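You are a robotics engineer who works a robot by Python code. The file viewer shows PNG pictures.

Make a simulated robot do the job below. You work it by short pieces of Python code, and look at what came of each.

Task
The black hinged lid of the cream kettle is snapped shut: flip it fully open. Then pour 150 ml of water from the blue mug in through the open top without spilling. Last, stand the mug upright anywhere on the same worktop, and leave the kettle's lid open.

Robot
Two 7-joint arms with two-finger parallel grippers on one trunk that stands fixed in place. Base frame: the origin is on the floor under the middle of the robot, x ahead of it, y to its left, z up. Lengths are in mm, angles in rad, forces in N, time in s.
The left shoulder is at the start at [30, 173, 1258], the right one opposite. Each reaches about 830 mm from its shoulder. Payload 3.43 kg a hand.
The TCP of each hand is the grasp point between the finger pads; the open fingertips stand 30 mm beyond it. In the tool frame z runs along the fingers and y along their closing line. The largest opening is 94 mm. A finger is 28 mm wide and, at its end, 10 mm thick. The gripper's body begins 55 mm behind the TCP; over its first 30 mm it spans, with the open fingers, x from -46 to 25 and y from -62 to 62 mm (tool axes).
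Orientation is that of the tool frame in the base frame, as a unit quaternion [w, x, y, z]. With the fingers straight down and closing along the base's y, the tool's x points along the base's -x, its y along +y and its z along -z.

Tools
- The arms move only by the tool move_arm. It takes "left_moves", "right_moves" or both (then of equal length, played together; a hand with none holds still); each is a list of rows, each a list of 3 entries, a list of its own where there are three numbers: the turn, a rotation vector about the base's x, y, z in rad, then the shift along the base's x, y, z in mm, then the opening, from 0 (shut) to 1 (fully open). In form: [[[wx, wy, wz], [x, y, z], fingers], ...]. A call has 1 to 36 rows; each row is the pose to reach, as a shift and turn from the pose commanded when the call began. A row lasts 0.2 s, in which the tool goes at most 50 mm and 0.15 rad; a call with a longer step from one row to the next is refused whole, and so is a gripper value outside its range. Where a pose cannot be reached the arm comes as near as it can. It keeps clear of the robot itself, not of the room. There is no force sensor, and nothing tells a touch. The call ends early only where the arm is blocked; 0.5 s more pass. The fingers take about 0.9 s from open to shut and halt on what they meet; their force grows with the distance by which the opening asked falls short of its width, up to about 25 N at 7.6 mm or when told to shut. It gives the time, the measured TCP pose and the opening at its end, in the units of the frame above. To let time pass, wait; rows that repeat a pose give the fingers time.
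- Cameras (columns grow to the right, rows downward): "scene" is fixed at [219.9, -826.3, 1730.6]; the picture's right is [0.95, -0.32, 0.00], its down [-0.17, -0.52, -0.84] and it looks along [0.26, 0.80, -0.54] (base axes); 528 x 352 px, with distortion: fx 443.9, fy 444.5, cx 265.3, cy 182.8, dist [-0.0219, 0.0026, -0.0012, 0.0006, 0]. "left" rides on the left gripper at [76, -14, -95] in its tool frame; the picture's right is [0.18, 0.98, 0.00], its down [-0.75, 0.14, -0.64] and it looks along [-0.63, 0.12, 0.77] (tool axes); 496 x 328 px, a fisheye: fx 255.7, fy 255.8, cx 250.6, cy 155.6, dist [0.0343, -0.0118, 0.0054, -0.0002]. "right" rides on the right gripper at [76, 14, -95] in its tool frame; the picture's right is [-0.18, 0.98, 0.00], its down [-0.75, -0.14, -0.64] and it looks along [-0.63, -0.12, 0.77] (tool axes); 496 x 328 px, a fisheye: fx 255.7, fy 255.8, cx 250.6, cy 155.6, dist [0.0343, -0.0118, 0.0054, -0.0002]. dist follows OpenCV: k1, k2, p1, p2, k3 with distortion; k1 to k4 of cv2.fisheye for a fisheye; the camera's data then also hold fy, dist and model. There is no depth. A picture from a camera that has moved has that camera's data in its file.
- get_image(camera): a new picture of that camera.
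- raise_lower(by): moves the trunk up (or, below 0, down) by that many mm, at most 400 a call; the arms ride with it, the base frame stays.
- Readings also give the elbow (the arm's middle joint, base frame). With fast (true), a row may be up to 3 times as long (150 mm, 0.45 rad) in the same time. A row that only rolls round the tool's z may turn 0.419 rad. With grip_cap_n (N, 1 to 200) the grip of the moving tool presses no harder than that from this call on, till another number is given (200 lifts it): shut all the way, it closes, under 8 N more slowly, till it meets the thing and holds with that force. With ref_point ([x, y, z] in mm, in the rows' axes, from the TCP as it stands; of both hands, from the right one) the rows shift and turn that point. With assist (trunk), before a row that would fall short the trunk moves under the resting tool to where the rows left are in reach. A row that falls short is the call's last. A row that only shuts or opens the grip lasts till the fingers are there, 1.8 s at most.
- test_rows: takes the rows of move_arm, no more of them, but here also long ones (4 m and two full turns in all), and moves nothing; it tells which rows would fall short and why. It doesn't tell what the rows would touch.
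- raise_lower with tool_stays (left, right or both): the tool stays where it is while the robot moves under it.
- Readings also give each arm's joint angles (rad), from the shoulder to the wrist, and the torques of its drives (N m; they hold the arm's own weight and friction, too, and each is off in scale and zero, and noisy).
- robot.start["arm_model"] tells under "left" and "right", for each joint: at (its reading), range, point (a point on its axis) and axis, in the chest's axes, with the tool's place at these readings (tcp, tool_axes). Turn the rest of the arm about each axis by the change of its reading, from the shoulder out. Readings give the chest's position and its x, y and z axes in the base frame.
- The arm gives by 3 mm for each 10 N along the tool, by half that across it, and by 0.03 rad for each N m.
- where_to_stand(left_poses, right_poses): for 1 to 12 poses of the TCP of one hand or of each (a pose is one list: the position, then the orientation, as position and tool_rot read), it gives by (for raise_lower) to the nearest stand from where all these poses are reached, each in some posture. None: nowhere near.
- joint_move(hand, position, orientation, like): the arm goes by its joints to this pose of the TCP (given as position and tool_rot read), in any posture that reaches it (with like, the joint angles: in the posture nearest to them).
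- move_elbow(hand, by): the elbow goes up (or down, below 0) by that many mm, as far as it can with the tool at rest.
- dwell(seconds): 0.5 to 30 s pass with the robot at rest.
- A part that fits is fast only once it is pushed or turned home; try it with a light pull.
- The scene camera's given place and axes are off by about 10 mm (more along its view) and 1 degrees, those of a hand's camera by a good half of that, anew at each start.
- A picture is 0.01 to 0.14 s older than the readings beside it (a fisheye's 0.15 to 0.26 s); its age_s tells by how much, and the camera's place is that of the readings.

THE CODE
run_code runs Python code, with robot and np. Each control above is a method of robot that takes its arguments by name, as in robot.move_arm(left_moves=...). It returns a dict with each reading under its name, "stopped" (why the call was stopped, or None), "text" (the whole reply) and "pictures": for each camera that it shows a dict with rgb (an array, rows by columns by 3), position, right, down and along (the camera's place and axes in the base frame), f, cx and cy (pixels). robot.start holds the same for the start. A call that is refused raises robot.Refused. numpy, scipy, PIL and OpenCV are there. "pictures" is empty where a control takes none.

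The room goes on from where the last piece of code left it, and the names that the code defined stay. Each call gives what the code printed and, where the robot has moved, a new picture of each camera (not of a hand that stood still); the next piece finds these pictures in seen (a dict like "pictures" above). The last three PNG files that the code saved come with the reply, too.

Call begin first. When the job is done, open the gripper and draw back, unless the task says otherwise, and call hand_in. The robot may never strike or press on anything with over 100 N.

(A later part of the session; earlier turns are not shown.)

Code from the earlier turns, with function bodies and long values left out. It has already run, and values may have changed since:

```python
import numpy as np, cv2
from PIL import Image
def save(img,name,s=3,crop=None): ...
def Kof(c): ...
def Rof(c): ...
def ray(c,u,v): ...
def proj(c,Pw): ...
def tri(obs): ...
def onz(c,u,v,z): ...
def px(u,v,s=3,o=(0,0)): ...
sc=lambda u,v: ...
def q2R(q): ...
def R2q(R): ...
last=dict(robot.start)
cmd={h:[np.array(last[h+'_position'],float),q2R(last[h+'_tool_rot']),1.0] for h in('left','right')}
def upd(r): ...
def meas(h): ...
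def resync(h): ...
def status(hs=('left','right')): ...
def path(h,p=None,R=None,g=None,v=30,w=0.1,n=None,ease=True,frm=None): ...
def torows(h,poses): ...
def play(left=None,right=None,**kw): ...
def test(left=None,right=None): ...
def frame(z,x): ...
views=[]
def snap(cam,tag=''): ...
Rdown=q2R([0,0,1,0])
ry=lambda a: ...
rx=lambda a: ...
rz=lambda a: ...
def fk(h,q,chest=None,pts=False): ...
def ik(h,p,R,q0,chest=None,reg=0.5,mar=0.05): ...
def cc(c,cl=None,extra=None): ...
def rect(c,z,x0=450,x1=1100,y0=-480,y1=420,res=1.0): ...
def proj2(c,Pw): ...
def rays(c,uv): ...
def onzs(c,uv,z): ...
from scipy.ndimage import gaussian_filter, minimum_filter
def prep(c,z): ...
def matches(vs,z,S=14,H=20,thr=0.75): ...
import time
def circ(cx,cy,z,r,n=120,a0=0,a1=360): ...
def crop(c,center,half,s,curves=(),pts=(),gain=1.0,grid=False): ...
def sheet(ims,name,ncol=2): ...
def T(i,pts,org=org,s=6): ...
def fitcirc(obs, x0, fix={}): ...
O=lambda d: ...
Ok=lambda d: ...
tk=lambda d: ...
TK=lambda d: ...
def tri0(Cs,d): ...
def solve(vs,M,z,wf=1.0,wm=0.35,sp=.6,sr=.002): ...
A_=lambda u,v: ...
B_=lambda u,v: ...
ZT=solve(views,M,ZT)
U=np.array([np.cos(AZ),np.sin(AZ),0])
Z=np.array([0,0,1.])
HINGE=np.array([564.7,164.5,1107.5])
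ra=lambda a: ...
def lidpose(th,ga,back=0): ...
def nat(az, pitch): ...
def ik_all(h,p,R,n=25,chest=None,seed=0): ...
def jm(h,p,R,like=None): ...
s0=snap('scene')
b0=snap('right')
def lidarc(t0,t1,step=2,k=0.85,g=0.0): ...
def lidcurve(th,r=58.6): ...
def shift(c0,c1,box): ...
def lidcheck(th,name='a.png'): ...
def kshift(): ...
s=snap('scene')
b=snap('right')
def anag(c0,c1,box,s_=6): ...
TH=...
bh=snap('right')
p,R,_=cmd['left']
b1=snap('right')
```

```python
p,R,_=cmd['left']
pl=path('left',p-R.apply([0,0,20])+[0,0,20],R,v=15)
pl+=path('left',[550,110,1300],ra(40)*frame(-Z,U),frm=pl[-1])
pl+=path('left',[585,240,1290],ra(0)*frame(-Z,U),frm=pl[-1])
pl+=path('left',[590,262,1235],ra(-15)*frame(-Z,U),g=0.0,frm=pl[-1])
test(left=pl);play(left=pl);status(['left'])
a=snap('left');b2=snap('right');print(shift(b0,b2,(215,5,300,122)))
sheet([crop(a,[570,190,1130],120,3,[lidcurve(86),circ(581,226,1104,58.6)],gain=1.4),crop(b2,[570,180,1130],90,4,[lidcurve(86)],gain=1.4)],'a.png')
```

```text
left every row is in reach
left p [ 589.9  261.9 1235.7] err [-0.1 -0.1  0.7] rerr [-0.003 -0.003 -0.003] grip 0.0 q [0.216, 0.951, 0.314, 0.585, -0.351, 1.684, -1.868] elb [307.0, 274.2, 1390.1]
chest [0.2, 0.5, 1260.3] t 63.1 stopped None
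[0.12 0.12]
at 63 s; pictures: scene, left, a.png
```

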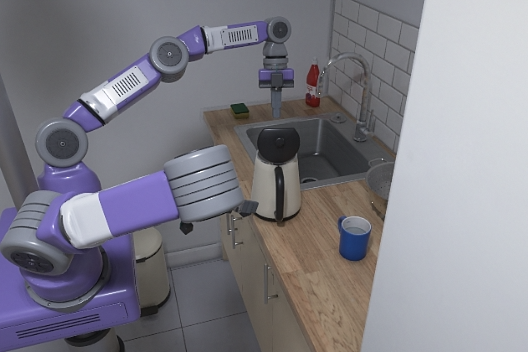

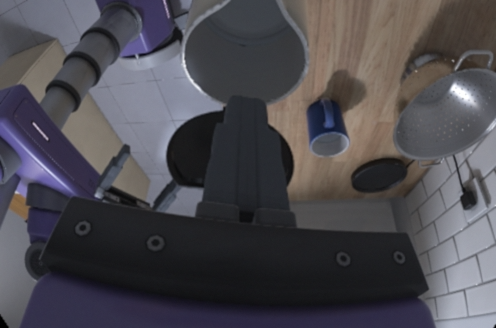

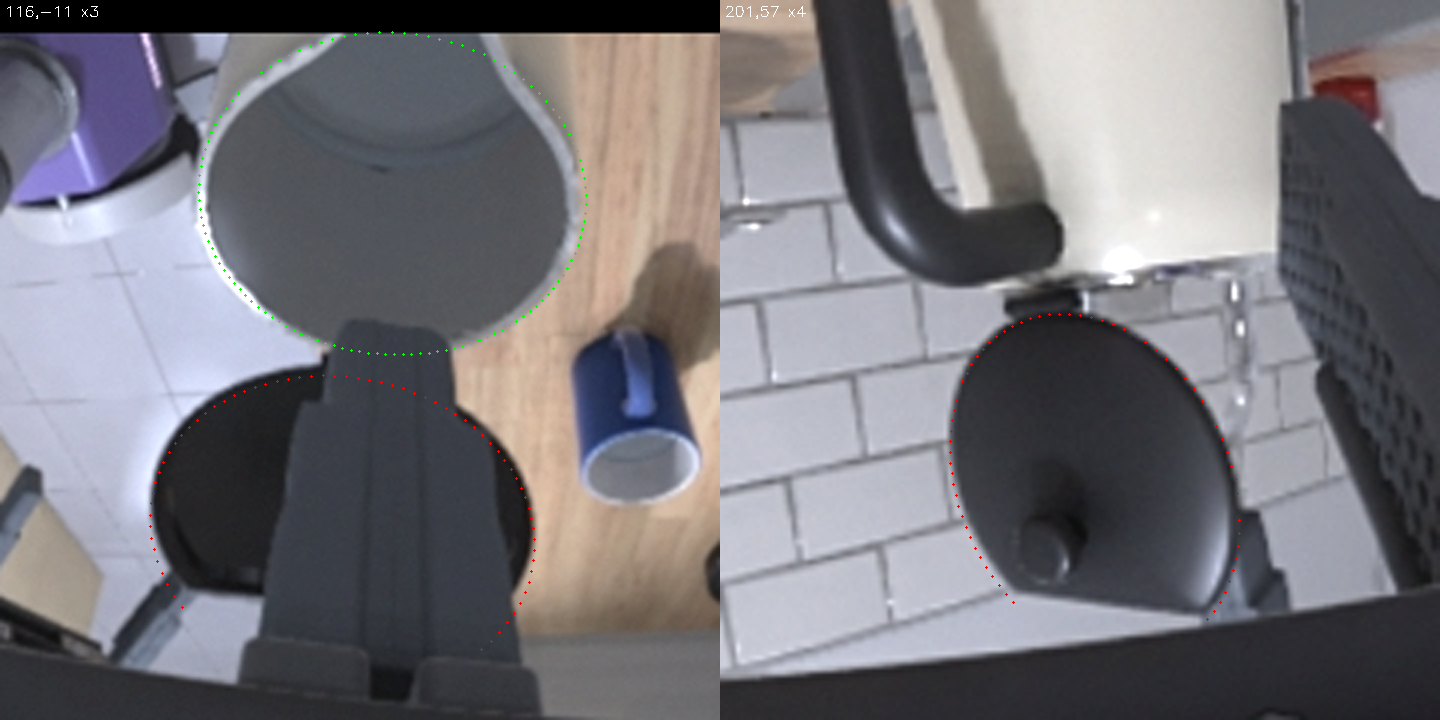

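```python
Rp=ra(-20)*frame(-Z,U)
def pushpose(u): return HINGE+U*u+Z*(1195-HINGE[2])-Rp.apply([-14,0,30]),Rp,0.0
play(left=path('left',*pushpose(24),v=15))
b3=snap('right')
for u in(16,12,9,6,3,0,-3):
    play(left=path('left',*pushpose(u),n=2));b=snap('right')
    ks=shift(b3,b,(215,60,300,122));ls=shift(b3,b,(250,170,285,208))
    print(u,'kettle',ks,'lid',ls,last['left_joint torques'])
    if np.linalg.norm(ks)>1.2: break
bp=b
play(left=path('left',*pushpose(24),v=3));b4=snap('right')
print('after: kettle',shift(b3,b4,(215,60,300,122)),'lid',shift(b3,b4,(250,170,285,208)))
Image.fromarray(np.hstack([anag(b3,bp,(210,60,350,220),5),anag(b3,b4,(210,60,350,220),5)])).save('a.png')
```

```text
16 kettle [-0.06  0.01] lid [-0.04  0.  ] [-6.07, -18.69, 3.43, -3.88, 0.68, 0.06, -0.03]
12 kettle [-0.58  0.1 ] lid [-0.87  0.64] [-6.33, -18.41, 4.12, -3.88, 0.97, 0.14, -0.04]
9 kettle [-1.98  0.08] lid [-2.95  1.64] [-6.68, -17.41, 3.85, -4.49, 0.91, 0.28, -0.04]
after: kettle [-0.14  0.07] lid [-0.09  0.06]
at 69 s; pictures: scene, left, a.png
```

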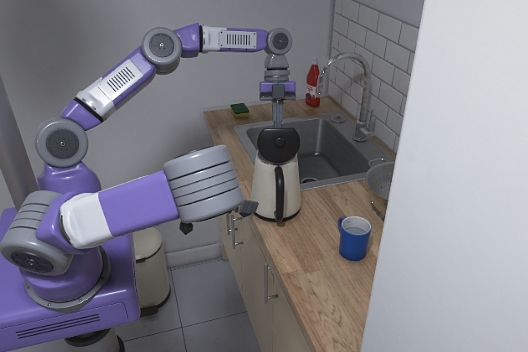

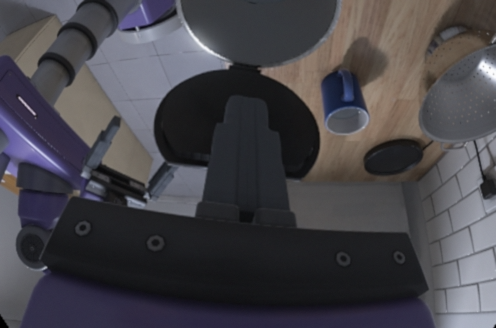

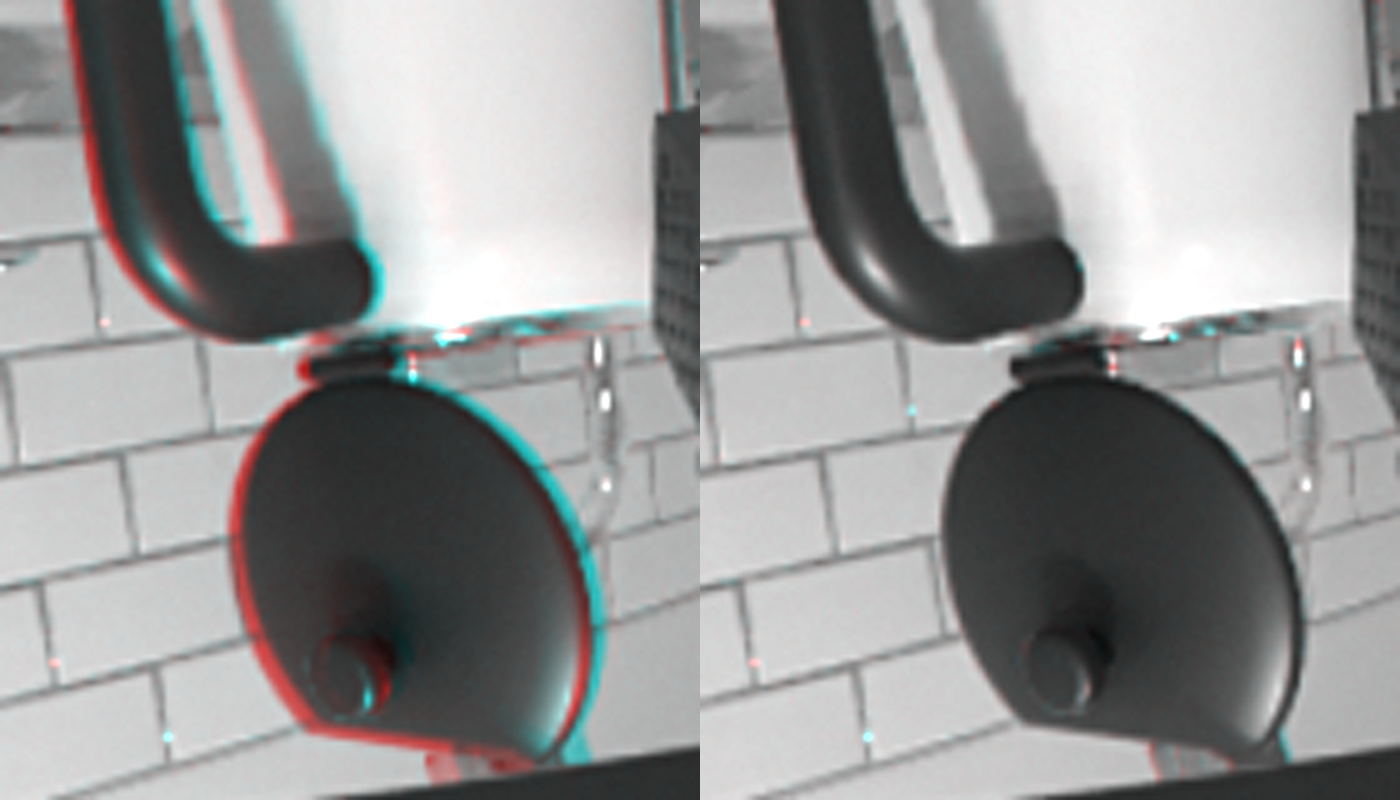

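```python
pl=path('left',[590,270,1300],ra(-5)*frame(-Z,U),v=25)
pl+=path('left',[430,330,1380],rz(-30)*Rdown,g=1.0,frm=pl[-1],v=40,w=.13)
play(left=pl)
pr=path('right',[470,-170,1190],nat(45,42));test(right=pr);play(right=pr)
def trunk(by,**kw):
    c0=last['chest position'][2];r=upd(robot.raise_lower(by=by,**kw));print(r['stopped'],r['chest position'])
    for h in('left','right'): resync(h)
trunk(-130);status()
MUG=np.array([716.3,-34.6,0])
q=np.array(last['right_joint angles'])
def dirv(az): return np.array([np.cos(np.radians(az)),np.sin(np.radians(az)),0])
for p,az in((MUG-dirv(58)*90+Z*1000,58),(MUG-dirv(58)*4+Z*974,58),(np.array([660,-70,990.]),15),(np.array([620,-100,974.]),-27),(np.array([620,-100,1080.])-dirv(-27)*60,-27)):
    q,e=ik('right',p,nat(az,42),q);print(q.round(2),round(e,1),fk('right',q,pts=True)[2][[3,5]].round(0).tolist())
```

```text
right every row is in reach
None [0.7, 0.4, 1131.4]
left p [ 428.8  330.2 1251.3] err [0. 0. 0.] rerr [0. 0. 0.] grip 94.1 q [0.604, 0.271, 0.688, 1.288, -0.518, 1.653, -0.497] elb [135.5, 319.5, 1399.1]
right p [ 470.8 -170.1 1061.1] err [0. 0. 0.] rerr [0. 0. 0.] grip 94.2 q [0.993, 0.398, 0.906, 2.164, 0.295, 0.22, -1.37] elb [136.3, -372.7, 1365.2]
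chest [0.7, 0.4, 1131.4] t 79.0 stopped None
[ 0.37  1.04  0.53  1.13 -0.02  0.67 -1.25] 0.0 [[310.0, -305.0, 1230.0], [588.0, -240.0, 1137.0]]
[ 0.16  1.28  0.45  0.75 -0.03  0.75 -1.18] 0.0 [[347.0, -227.0, 1178.0], [633.0, -167.0, 1111.0]]
[-0.22  0.87 -0.15  1.58  0.54 -0.11 -0.8 ] 0.0 [[295.0, -184.0, 1319.0], [513.0, -109.0, 1127.0]]
[-0.51  0.97 -0.33  1.64  1.53 -0.59 -0.99] 0.0 [[285.0, -106.0, 1322.0], [484.0, -31.0, 1111.0]]
[-0.63  0.68 -0.25  1.79  1.72 -0.76 -1.2 ] 0.0 [[222.0, -131.0, 1390.0], [431.0, -4.0, 1217.0]]
at 79 s; pictures: scene, right, left
```

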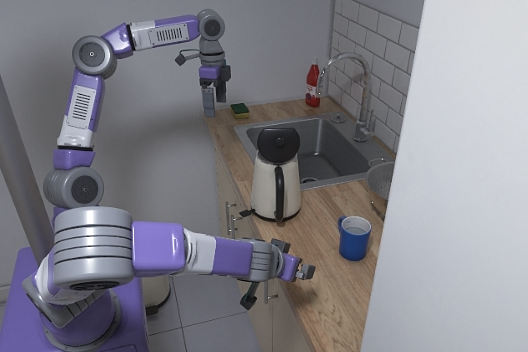

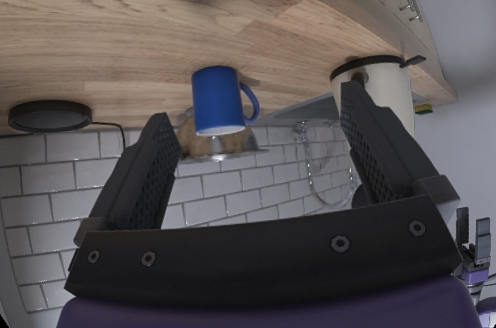

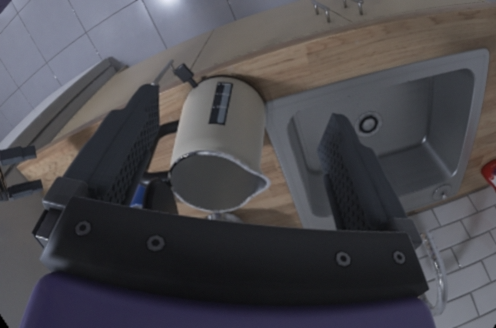

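```python
s=snap('scene');b=snap('right','cal')
ims=[]
for h in('right','left'):
    p,R=meas(h);sy=14 if h=='right' else -14
    box=[p+R.apply([x,sy,z]) for x in(0,50,100) for z in np.linspace(-200,0,41)]+[p+R.apply([x,sy,z]) for z in(-50,-100,-150,-200) for x in np.linspace(0,100,21)]
    ims.append(crop(s,p+R.apply([30,0,-90]),60,6,[box],[p+R.apply([76,sy,-95])],gain=1.3))
sheet(ims,'a.png')
```

```text
at 79 s; pictures: a.png
```

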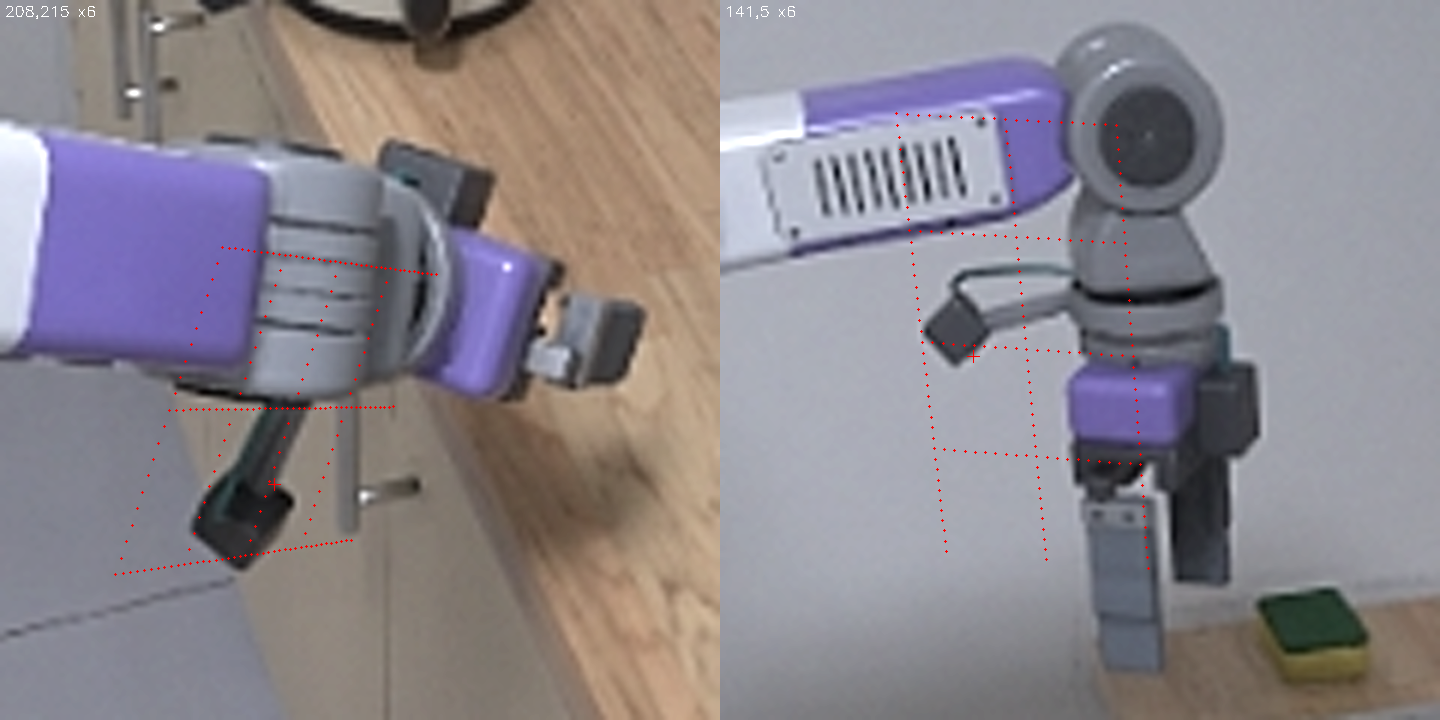

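```python
pr=path('right',MUG-dirv(55)*75+Z*1075,nat(55,62));test(right=pr);play(right=pr);status(['right'])
b1=snap('right','cal')
pr=path('right',MUG-dirv(58)*85+Z*1000,nat(58,42));test(right=pr);play(right=pr);status(['right'])
b2=snap('right','cal')
cu=[circ(716.3,-34.6,1002,37.1),circ(716.3,-34.6,969,34.2),circ(716.3,-34.6,909,36.5)]
sheet([crop(b1,MUG+Z*965,90,4,cu,gain=1.3),crop(b2,MUG+Z*965,90,4,cu,gain=1.3)],'a.png')
```

```text
right every row is in reach
right p [ 672.3  -96.3 1073.3] err [-1.  -0.3 -1.7] rerr [-0.     0.003  0.008] grip 94.2 q [0.017, 1.007, 0.232, 0.784, -0.178, 1.093, -0.871] elb [320.2, -217.6, 1267.1]
chest [0.6, 0.6, 1131.3] t 81.7 stopped None
right every row is in reach
right p [ 670.2 -107.   999. ] err [-1.1 -0.3 -1. ] rerr [ 0.003 -0.005  0.005] grip 94.2 q [0.358, 1.045, 0.515, 1.117, -0.002, 0.674, -1.262] elb [309.5, -300.4, 1226.2]
chest [0.7, 0.6, 1131.3] t 83.3 stopped None
at 83 s; pictures: scene, right, a.png
```

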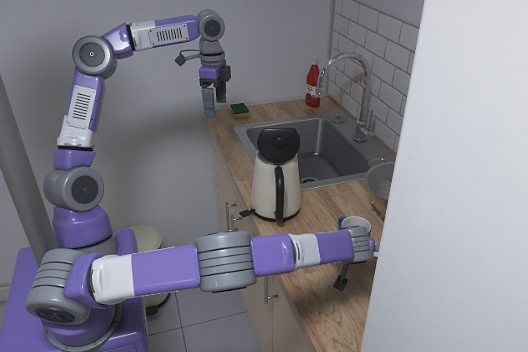

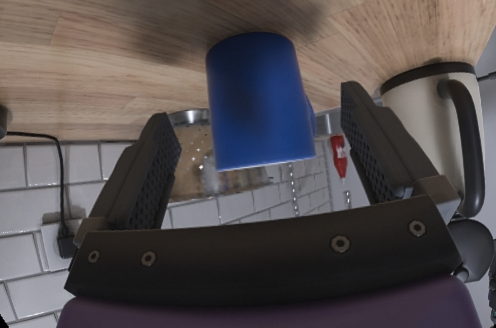

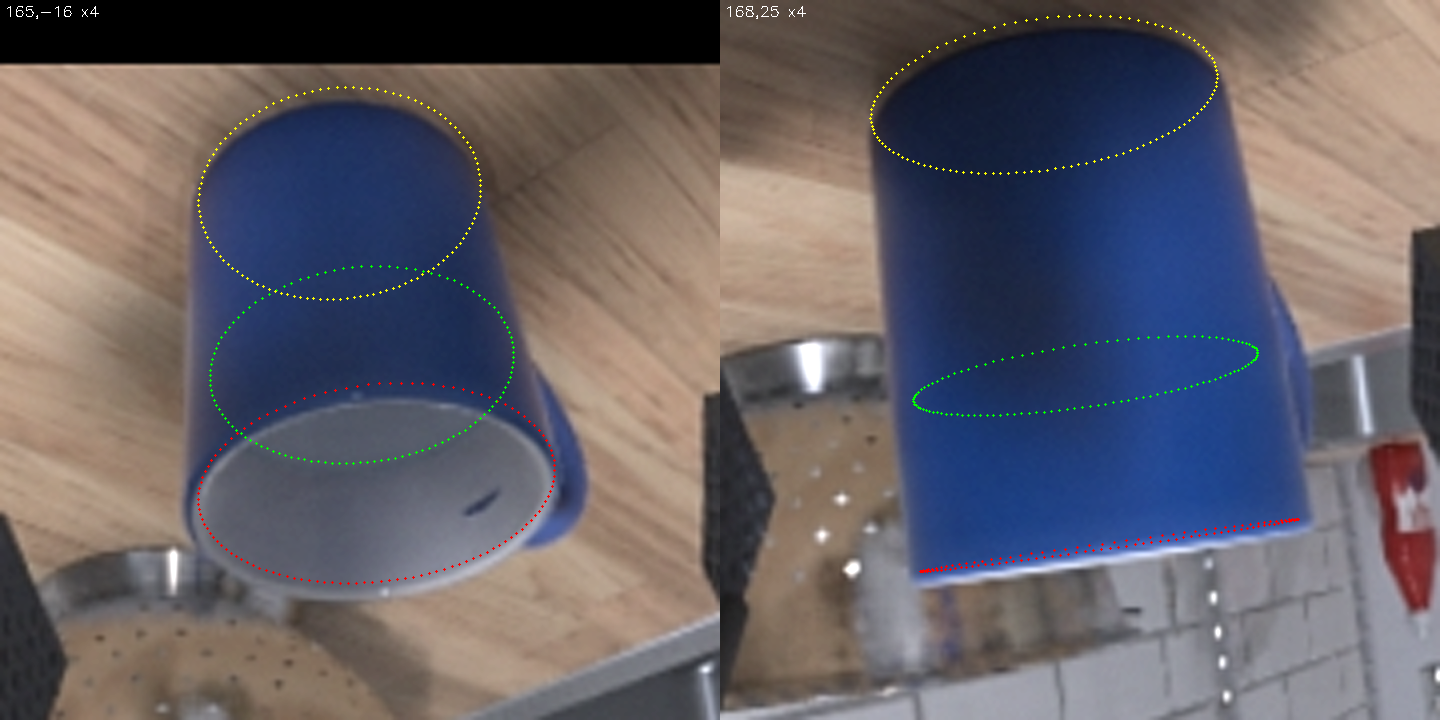

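```python
pr=path('right',MUG-dirv(58)*45+Z*985,nat(58,42),v=15);play(right=pr)
pr=path('right',MUG-dirv(58)*3+Z*976,nat(58,42),v=10);play(right=pr);status(['right'])
b=snap('right');a=snap('left');s=snap('scene')
sheet([crop(b,(250,150),150,3,cu,gain=1.5),crop(s,MUG+Z*965,45,10,cu,gain=1.3)],'a.png')
```

```text
right p [714.9 -38.  974.4] err [ 0.2 -0.9 -1.6] rerr [ 0.   -0.    0.01] grip 94.2 q [0.155, 1.285, 0.459, 0.737, -0.031, 0.757, -1.185] elb [345.3, -227.3, 1177.9]
chest [0.7, 0.6, 1131.3] t 86.3 stopped None
at 86 s; pictures: scene, right, a.png
```

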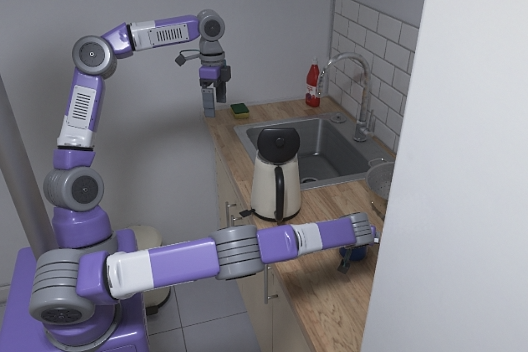

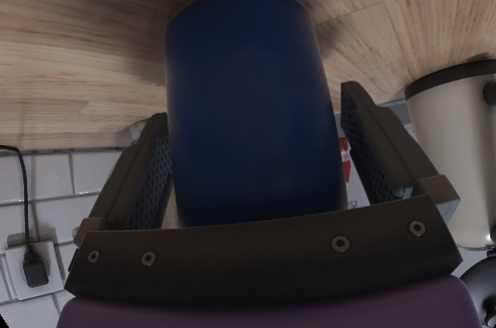

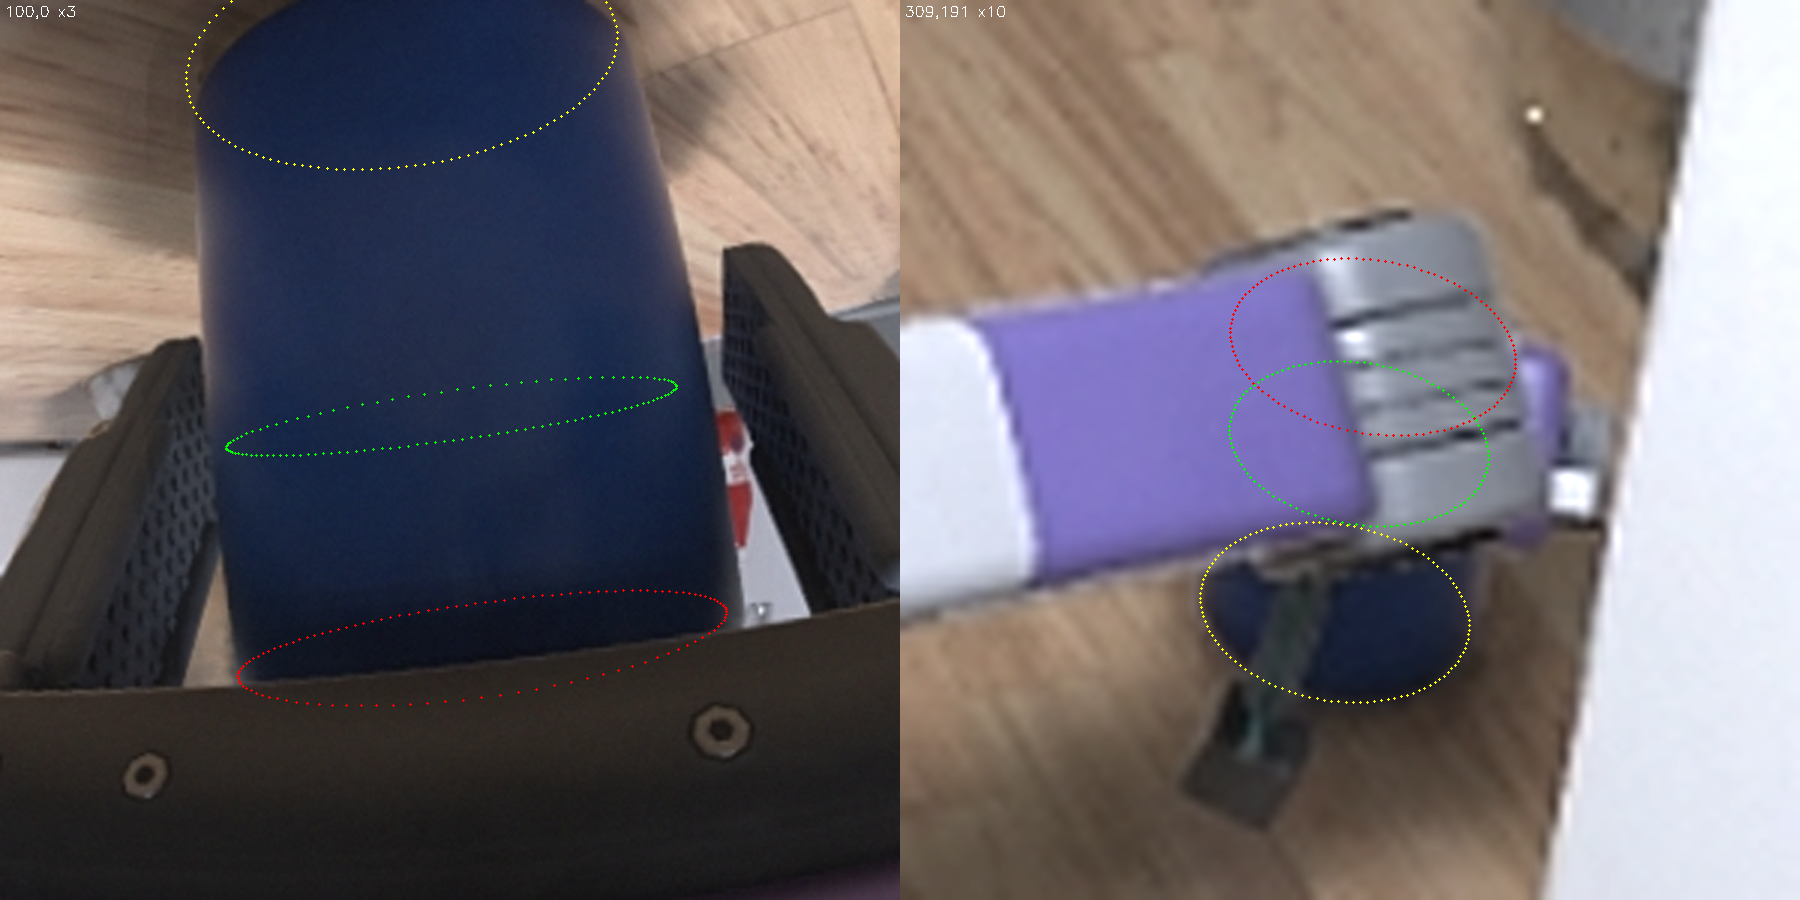

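```python
p,R,_=cmd['right']
play(right=[(p,R,0.0)]*3,grip_cap_n=4);print('light',last['right_grip_width'])
upd(robot.dwell(seconds=1));print('light',last['right_grip_width'])
play(right=[(p,R,0.0)]*3,grip_cap_n=200);print('full',last['right_grip_width'],last['right_joint torques'])
bg=snap('right');status(['right'])
play(right=path('right',p+Z*18,v=5));status(['right']);print(last['right_joint torques'])
bl=snap('right')
Image.fromarray(anag(bg,bl,(100,0,400,240),4)).save('a.png')
```

```text
light 83.7
light 83.7
full 83.3 [-6.79, -19.63, 3.99, -4.29, 0.54, -0.32, -0.02]
right p [715.  -38.3 974.5] err [ 0.3 -1.2 -1.5] rerr [ 0.   -0.    0.01] grip 83.3 q [0.155, 1.285, 0.459, 0.737, -0.031, 0.759, -1.185] elb [345.3, -227.3, 1177.9]
chest [0.7, 0.6, 1131.3] t 90.6 stopped None
right p [714.  -37.2 993. ] err [-0.7 -0.1 -1. ] rerr [-0.001 -0.001  0.008] grip 83.3 q [0.143, 1.255, 0.454, 0.737, -0.031, 0.78, -1.161] elb [346.2, -224.0, 1184.8]
chest [1.1, 0.6, 1131.3] t 92.2 stopped None
[-8.17, -22.2, 5.11, -6.03, 1.02, -0.6, 0.06]
at 92 s; pictures: scene, right, a.png
```

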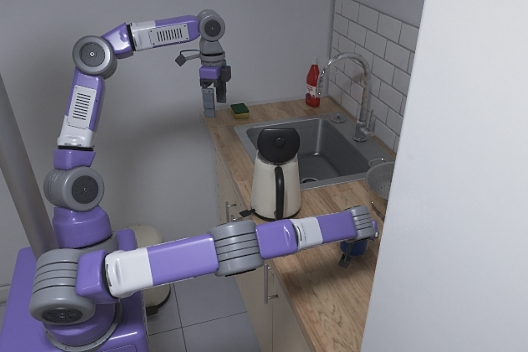

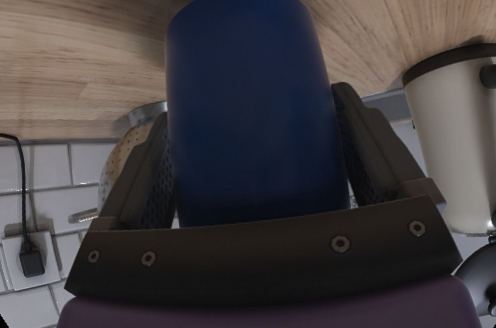

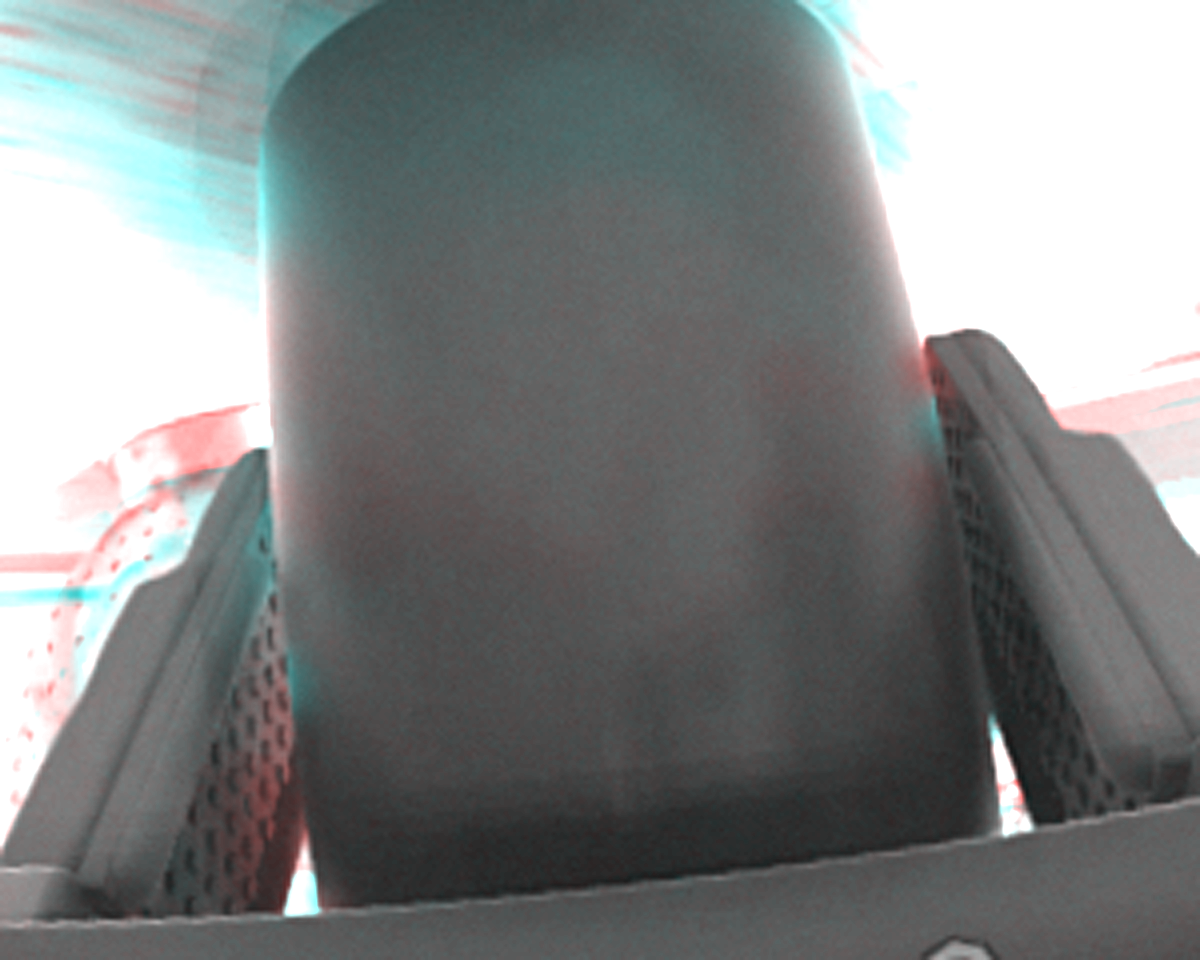

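```python
MUG2=np.array([620,-100,0.])
pr=path('right',MUG2-dirv(-27)*3+Z*994,nat(-27,42),n=34);test(right=pr)
play(right=pr[:17]);status(['right']);
play(right=pr[17:]);status(['right'])
b=snap('right');print(shift(bl,b,(160,0,200,100)))
```

```text
right every row is in reach
right p [665.4 -68.4 991.7] err [-0.6 -0.5 -2.3] rerr [0.005 0.002 0.004] grip 83.3 q [-0.257, 0.887, -0.202, 1.552, 0.244, -0.072, -0.48] elb [296.4, -174.6, 1316.1]
chest [1.1, 0.5, 1131.3] t 96.1 stopped None
right p [618.4 -98.2 992.1] err [ 1.1  0.4 -1.9] rerr [-0.001  0.002  0.002] grip 83.3 q [-1.031, 1.41, -1.251, 1.649, 0.981, 0.239, 0.131] elb [222.3, 56.8, 1255.0]
chest [1.1, 0.6, 1131.3] t 99.9 stopped None
[-2.97 15.21]
at 100 s; pictures: scene, right
```

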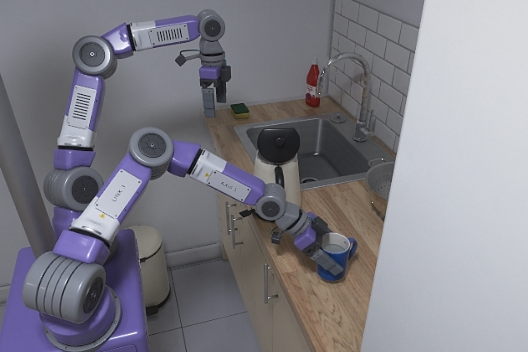

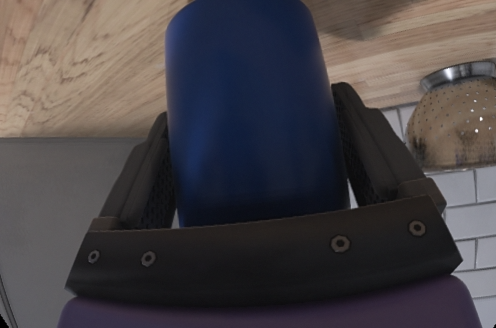

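```python
p,R,_=cmd['right']
play(right=path('right',p-Z*18.3,v=4));status(['right']);print(last['right_joint torques'])
p,R,_=cmd['right']
play(right=[(p,R,1.0)]*2);print(last['right_grip_width'])
pr=path('right',p-R.apply([0,0,60]),v=12);play(right=pr)
pr=path('right',[530,-110,1110],nat(5,60),v=20);test(right=pr);play(right=pr);status(['right'])
b=snap('right','mug2')
```

```text
right p [616.3 -99.5 975.1] err [-1.  -0.9 -0.6] rerr [ 0.001 -0.001  0.003] grip 83.3 q [-1.011, 1.421, -1.211, 1.651, 0.991, 0.194, 0.127] elb [227.3, 54.8, 1251.1]
chest [0.9, 0.5, 1131.3] t 101.5 stopped None
[-6.51, -15.88, -8.04, -4.24, -0.08, -1.46, 0.08]
94.1
right every row is in reach
right p [ 528.8 -111.3 1109.1] err [-1.2 -1.3 -0.9] rerr [0.004 0.001 0.007] grip 94.1 q [-1.107, 0.709, -1.197, 1.85, 0.63, 0.532, -0.475] elb [158.3, -82.4, 1416.3]
chest [0.0, -0.1, 1129.0] t 106.8 stopped None
at 107 s; pictures: scene, right
```

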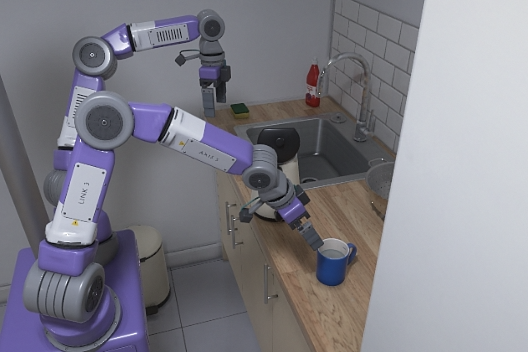

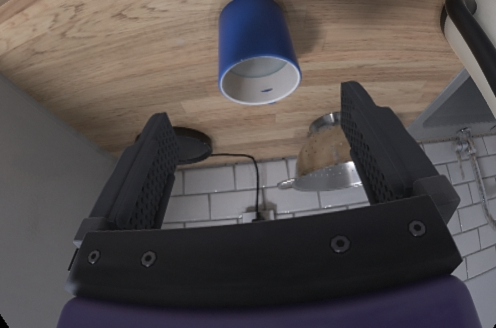

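```python
mv=[len(views)-1]
for p,R in (([585,-105,1075],nat(0,85)),([595,-75,1075],nat(55,88)),([590,-45,1075],nat(105,90)),([585,-130,1075],nat(-40,85))):
    pr=path('right',p,R,w=.13);test(right=pr);play(right=pr);status(['right']);snap('right','mug2');mv.append(len(views)-1)
print(mv)
sheet([crop(views[i],MUG2+Z*990,75,5,gain=1.3) for i in mv[1:]],'a.png')
```

```text
right every row is in reach
right p [ 583.3 -105.5 1072.6] err [-1.7 -0.5 -2.4] rerr [ 0.002 -0.001  0.   ] grip 94.1 q [-0.702, 1.061, -1.089, 1.141, 0.571, 1.244, -0.19] elb [273.0, -70.1, 1319.0]
chest [-0.1, 0.1, 1129.0] t 108.3 stopped None
right every row is in reach
right p [ 595.1  -76.2 1073.3] err [ 0.1 -1.2 -1.7] rerr [0.003 0.003 0.008] grip 94.1 q [-0.574, 1.073, -0.857, 0.911, 0.415, 1.377, -0.988] elb [293.8, -92.0, 1299.5]
chest [-0.1, 1.0, 1128.3] t 111.1 stopped None
right every row is in reach
right p [ 588.5  -45.9 1072.8] err [-1.5 -0.9 -2.2] rerr [-0.001  0.006 -0.002] grip 94.1 q [-0.567, 1.08, -0.714, 0.857, 0.276, 1.401, -1.726] elb [291.2, -85.9, 1295.7]
chest [0.1, 1.5, 1127.9] t 113.7 stopped None
right every row is in reach
right p [ 585.8 -129.5 1074.8] err [ 0.8  0.5 -0.2] rerr [0.    0.002 0.01 ] grip 94.1 q [-0.705, 1.14, -1.255, 1.115, 0.672, 1.318, 0.419] elb [276.4, -62.7, 1303.5]
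chest [0.2, 1.4, 1128.3] t 120.1 stopped None
[62, 63, 64, 65, 66]
at 120 s; pictures: scene, right, a.png
```

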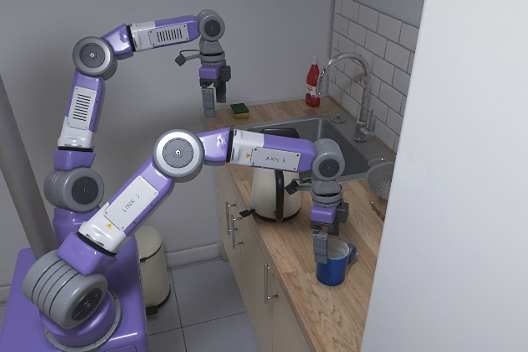

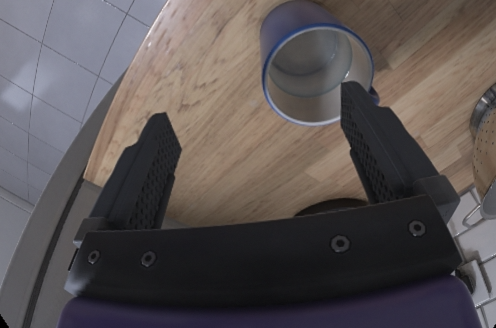

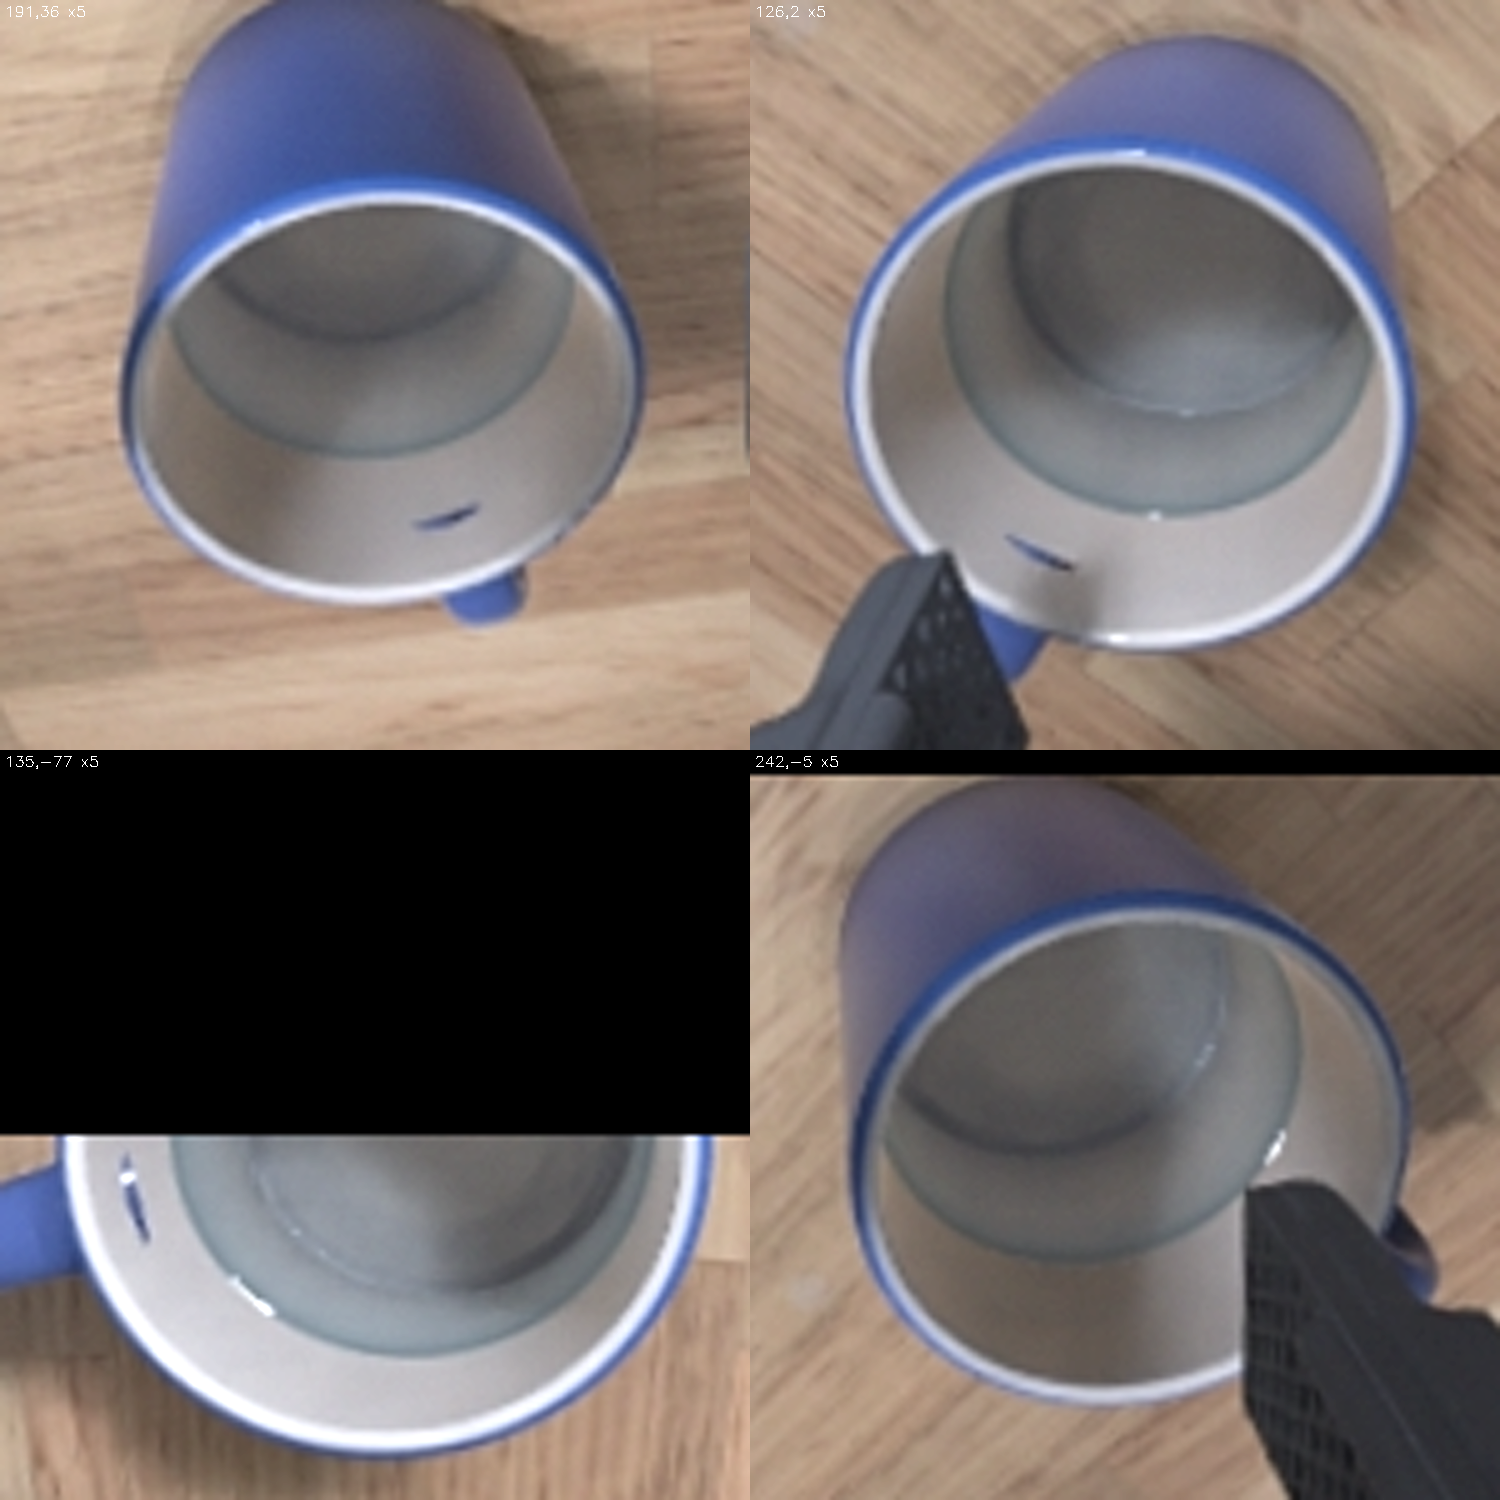

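```python
from scipy.ndimage import map_coordinates
idx=[i for i,c in enumerate(views) if i<=12 or c['tag'] in('cal','mug2')]
VS=[views[i] for i in idx];print(idx)
t=time.time();M=matches(VS,ZT,S=7,thr=.8)
rng=np.random.default_rng(0);keep=[]
for i in range(len(VS)):
    for j in range(len(VS)):
        k=np.where((M[:,0]==i)&(M[:,1]==j))[0]
        if len(k): keep+=list(rng.permutation(k)[:25])
M=M[keep];print(time.time()-t)
ZT=solve(VS,M,ZT,wm=.6);print(time.time()-t)
```

```text
[0, 1, 2, 3, 4, 5, 6, 7, 8, 9, 10, 11, 12, 53, 54, 55, 62, 63, 64, 65, 66]
4.145070552825928
n 3075 med 0.153198962187936 z 908.9850124036482 
ef [ 0.5  0.9  1.9 -2.3 -2.1 -0.2 -1.4  0.8  1.1 -0.5  1.3  0.6 -2.   0.2 -1.7  1.9] 
et [ 0.4  2.  -0.7  0.1 -0.4 -0.6 -0.2 -1.6  0.2 -0.3 -0.7  0.2  0.3 -0.2 -0.1  1.   0.7  0.2  0.5 -0.6  0.1 -0.8 -1.   0.1 -0.6 -0.1  0.1  1.8  0.5 -0.2  0.1
  0.6  0.2  1.3 -0.   0.3 -0.4  1.2  0.7 -1.4 -0.6  0.6 -0.6 -0.5  0.5 -0.2]
left [ 3.5241 -1.8547  6.797   0.0008 -0.0004 -0.0037]
right [-0.9458 -0.2682  7.5306  0.001   0.0066  0.0002]
scene [ -3.6166  -0.4372 -13.7061   0.0067   0.0124   0.0066]
[[-0.013 -0.002 -0.049  0.     0.     0.   ]
 [ 0.043  0.066  0.204 -0.    -0.    -0.001]
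 [ 0.12   0.402  1.304 -0.002 -0.    -0.001]
 [-0.524  0.909 -0.074 -0.001  0.002 -0.002]
 [ 0.226 -0.105 -0.52  -0.001 -0.    -0.001]
 [-0.339  0.027 -0.018  0.003 -0.002  0.007]
 [ 0.037  0.373  0.28   0.002 -0.001  0.001]
 [ 0.457  0.47   0.211  0.001 -0.006  0.005]
 [-0.441  0.289 -0.174  0.002  0.001  0.001]
 [ 0.672 -0.858 -0.597 -0.001  0.005 -0.009]
 [ 0.231 -0.201 -0.077 -0.001  0.     0.   ]
 [ 0.496 -0.081 -0.688 -0.001  0.001 -0.   ]
 [-0.09  -0.099  0.448  0.    -0.002  0.001]
 [ 0.175  0.247 -0.558 -0.001 -0.001  0.001]
 [ 0.716 -1.059 -0.766 -0.001 -0.001 -0.001]
 [-0.379  0.435  0.095 -0.004  0.003 -0.003]
 [ 0.479 -0.814 -1.089  0.002 -0.001  0.004]
 [ 0.208  0.633 -0.038  0.006 -0.003  0.001]
 [-0.496 -0.057 -0.821 -0.001  0.004 -0.003]
 [-0.592 -0.432  0.137 -0.002  0.002  0.   ]
 [ 0.655 -0.782  0.615 -0.003 -0.002 -0.   ]]
49.39226841926575
at 120 s; pictures: none, as the robot has not moved
```

```python
def edgepts(c,curve_fn,ang,chan,sign,w=4,minmag=1.0,C=None):
    # curve_fn(a,dr)->3D points; looks along the image direction of growing radius
    C=cc(c) if C is None else C
    uv=proj2(C,curve_fn(ang,0));t=proj2(C,curve_fn(ang+.5,0))-proj2(C,curve_fn(ang-.5,0));t/=np.linalg.norm(t,axis=1)[:,None]
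    n=np.c_[t[:,1],-t[:,0]];o=proj2(C,curve_fn(ang,.5))-uv;n*=np.sign((n*o).sum(1))[:,None]
    im=chan(c['rgb'].astype(float));s=np.arange(-w-1,w+1.01,.25);out=[];A=[]
    for a,p,nn,tt in zip(ang,uv,n,t):
        if not(6<p[0]<im.shape[1]-6 and 6<p[1]<im.shape[0]-6): continue
        pr=np.mean([map_coordinates(im,(p+k*tt+s[:,None]*nn)[:,::-1].T,order=1) for k in(-1.5,-.5,.5,1.5)],0)
        g=gaussian_filter(pr,2.5,order=1)*4*sign;k=4+np.argmax(g[4:-4])
        if g[k]<minmag or k in(4,len(g)-5): continue
        d=-(g[k+1]-g[k-1])/2/(g[k+1]+g[k-1]-2*g[k]);out.append(p+(s[k]+d*.25)*nn);A.append(a)
    return np.array(out).reshape(-1,2),np.array(A)
def cf(x):
    return lambda a,dr:np.c_[x[0]+(x[3]+dr)*np.cos(np.radians(a)),x[1]+(x[3]+dr)*np.sin(np.radians(a)),np.full(len(a),x[2])]
blue=lambda im:(im[...,2]-im[...,0])/(im.sum(2)+30)*300
red=lambda im:im[...,0]
def nofinger(c,uv):
    m=np.zeros(c['rgb'].shape[:2],np.uint8)
    cv2.fillPoly(m,[np.array([(150,108),(170,108),(186,150),(172,232),(338,215),(336,125),(337,77),(360,77),(460,185),(496,328),(0,328),(70,215)])],1)
    return uv[m[uv[:,1].round().astype(int),uv[:,0].round().astype(int)]==0] if len(uv) else uv
xr=np.array([619.,-100,1004,37.5]);ang=np.arange(0,360,4.)
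for w in(8,4,2.5):
    obs=[(cc(views[i]),nofinger(views[i],edgepts(views[i],cf(xr),ang,blue,1,w,3)[0])) for i in mv[1:]]
    xr,e=fitcirc(obs,xr);print(xr,e,[len(o[1]) for o in obs])
xw=xr+[0,0,-33,-3]
def visible(C,x,xr,ang,mar=2.5):
    Pw=cf(x)(ang,0);o=C['position'];q=o+(Pw-o)*((xr[2]-o[2])/(Pw[:,2]-o[2]))[:,None]
    return ang[np.hypot(*(q[:,:2]-xr[:2]).T)<xr[3]-2-mar]
for w in(6,3,2.5):
    obsw=[(cc(views[i]),nofinger(views[i],edgepts(views[i],cf(xw),visible(cc(views[i]),xw,xr,ang),red,1,w,2)[0])) for i in mv[1:]]
    xw,e=fitcirc(obsw,xw);print('w',xw,e,[len(o[1]) for o in obsw])
print('per view');
for o,ow in zip(obs,obsw):
    r_,e=fitcirc([o],xr,{2:xr[2]});print(r_,e,fitcirc([ow],xw,{0:r_[0],1:r_[1]}))
cu=[circ(*xr),circ(*xw),circ(xr[0],xr[1],xw[2]-41,34.5)]
sheet([crop(views[i],MUG2+Z*990,75,5,cu,gain=1.3) for i in mv[1:]],'a.png')
```

```text
[ 619.66  -99.03 1003.22   37.76] 0.79 [73, 71, 44, 74]
[ 619.61  -99.07 1003.34   37.76] 0.79 [71, 70, 45, 73]
[ 619.61  -99.08 1003.35   37.76] 0.78 [71, 70, 45, 73]
w [619.51 -99.48 970.96  34.82] 0.38 [41, 47, 39, 41]
w [619.51 -99.47 970.98  34.81] 0.39 [42, 47, 41, 41]
w [619.51 -99.47 970.98  34.81] 0.39 [42, 47, 41, 41]
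per view
[ 619.74  -98.38 1003.35   37.32] 0.84 (array([619.74, -98.38, 971.1 ,  34.91]), 0.31)
[ 619.53  -99.74 1003.35   37.89] 0.29 (array([619.53, -99.74, 970.55,  34.84]), 0.17)
[ 619.73  -99.56 1003.35   38.49] 0.15 (array([619.73, -99.56, 969.76,  35.26]), 0.27)
[ 618.89  -99.07 1003.35   37.29] 0.39 (array([618.89, -99.07, 971.94,  34.73]), 0.33)
at 120 s; pictures: a.png
```

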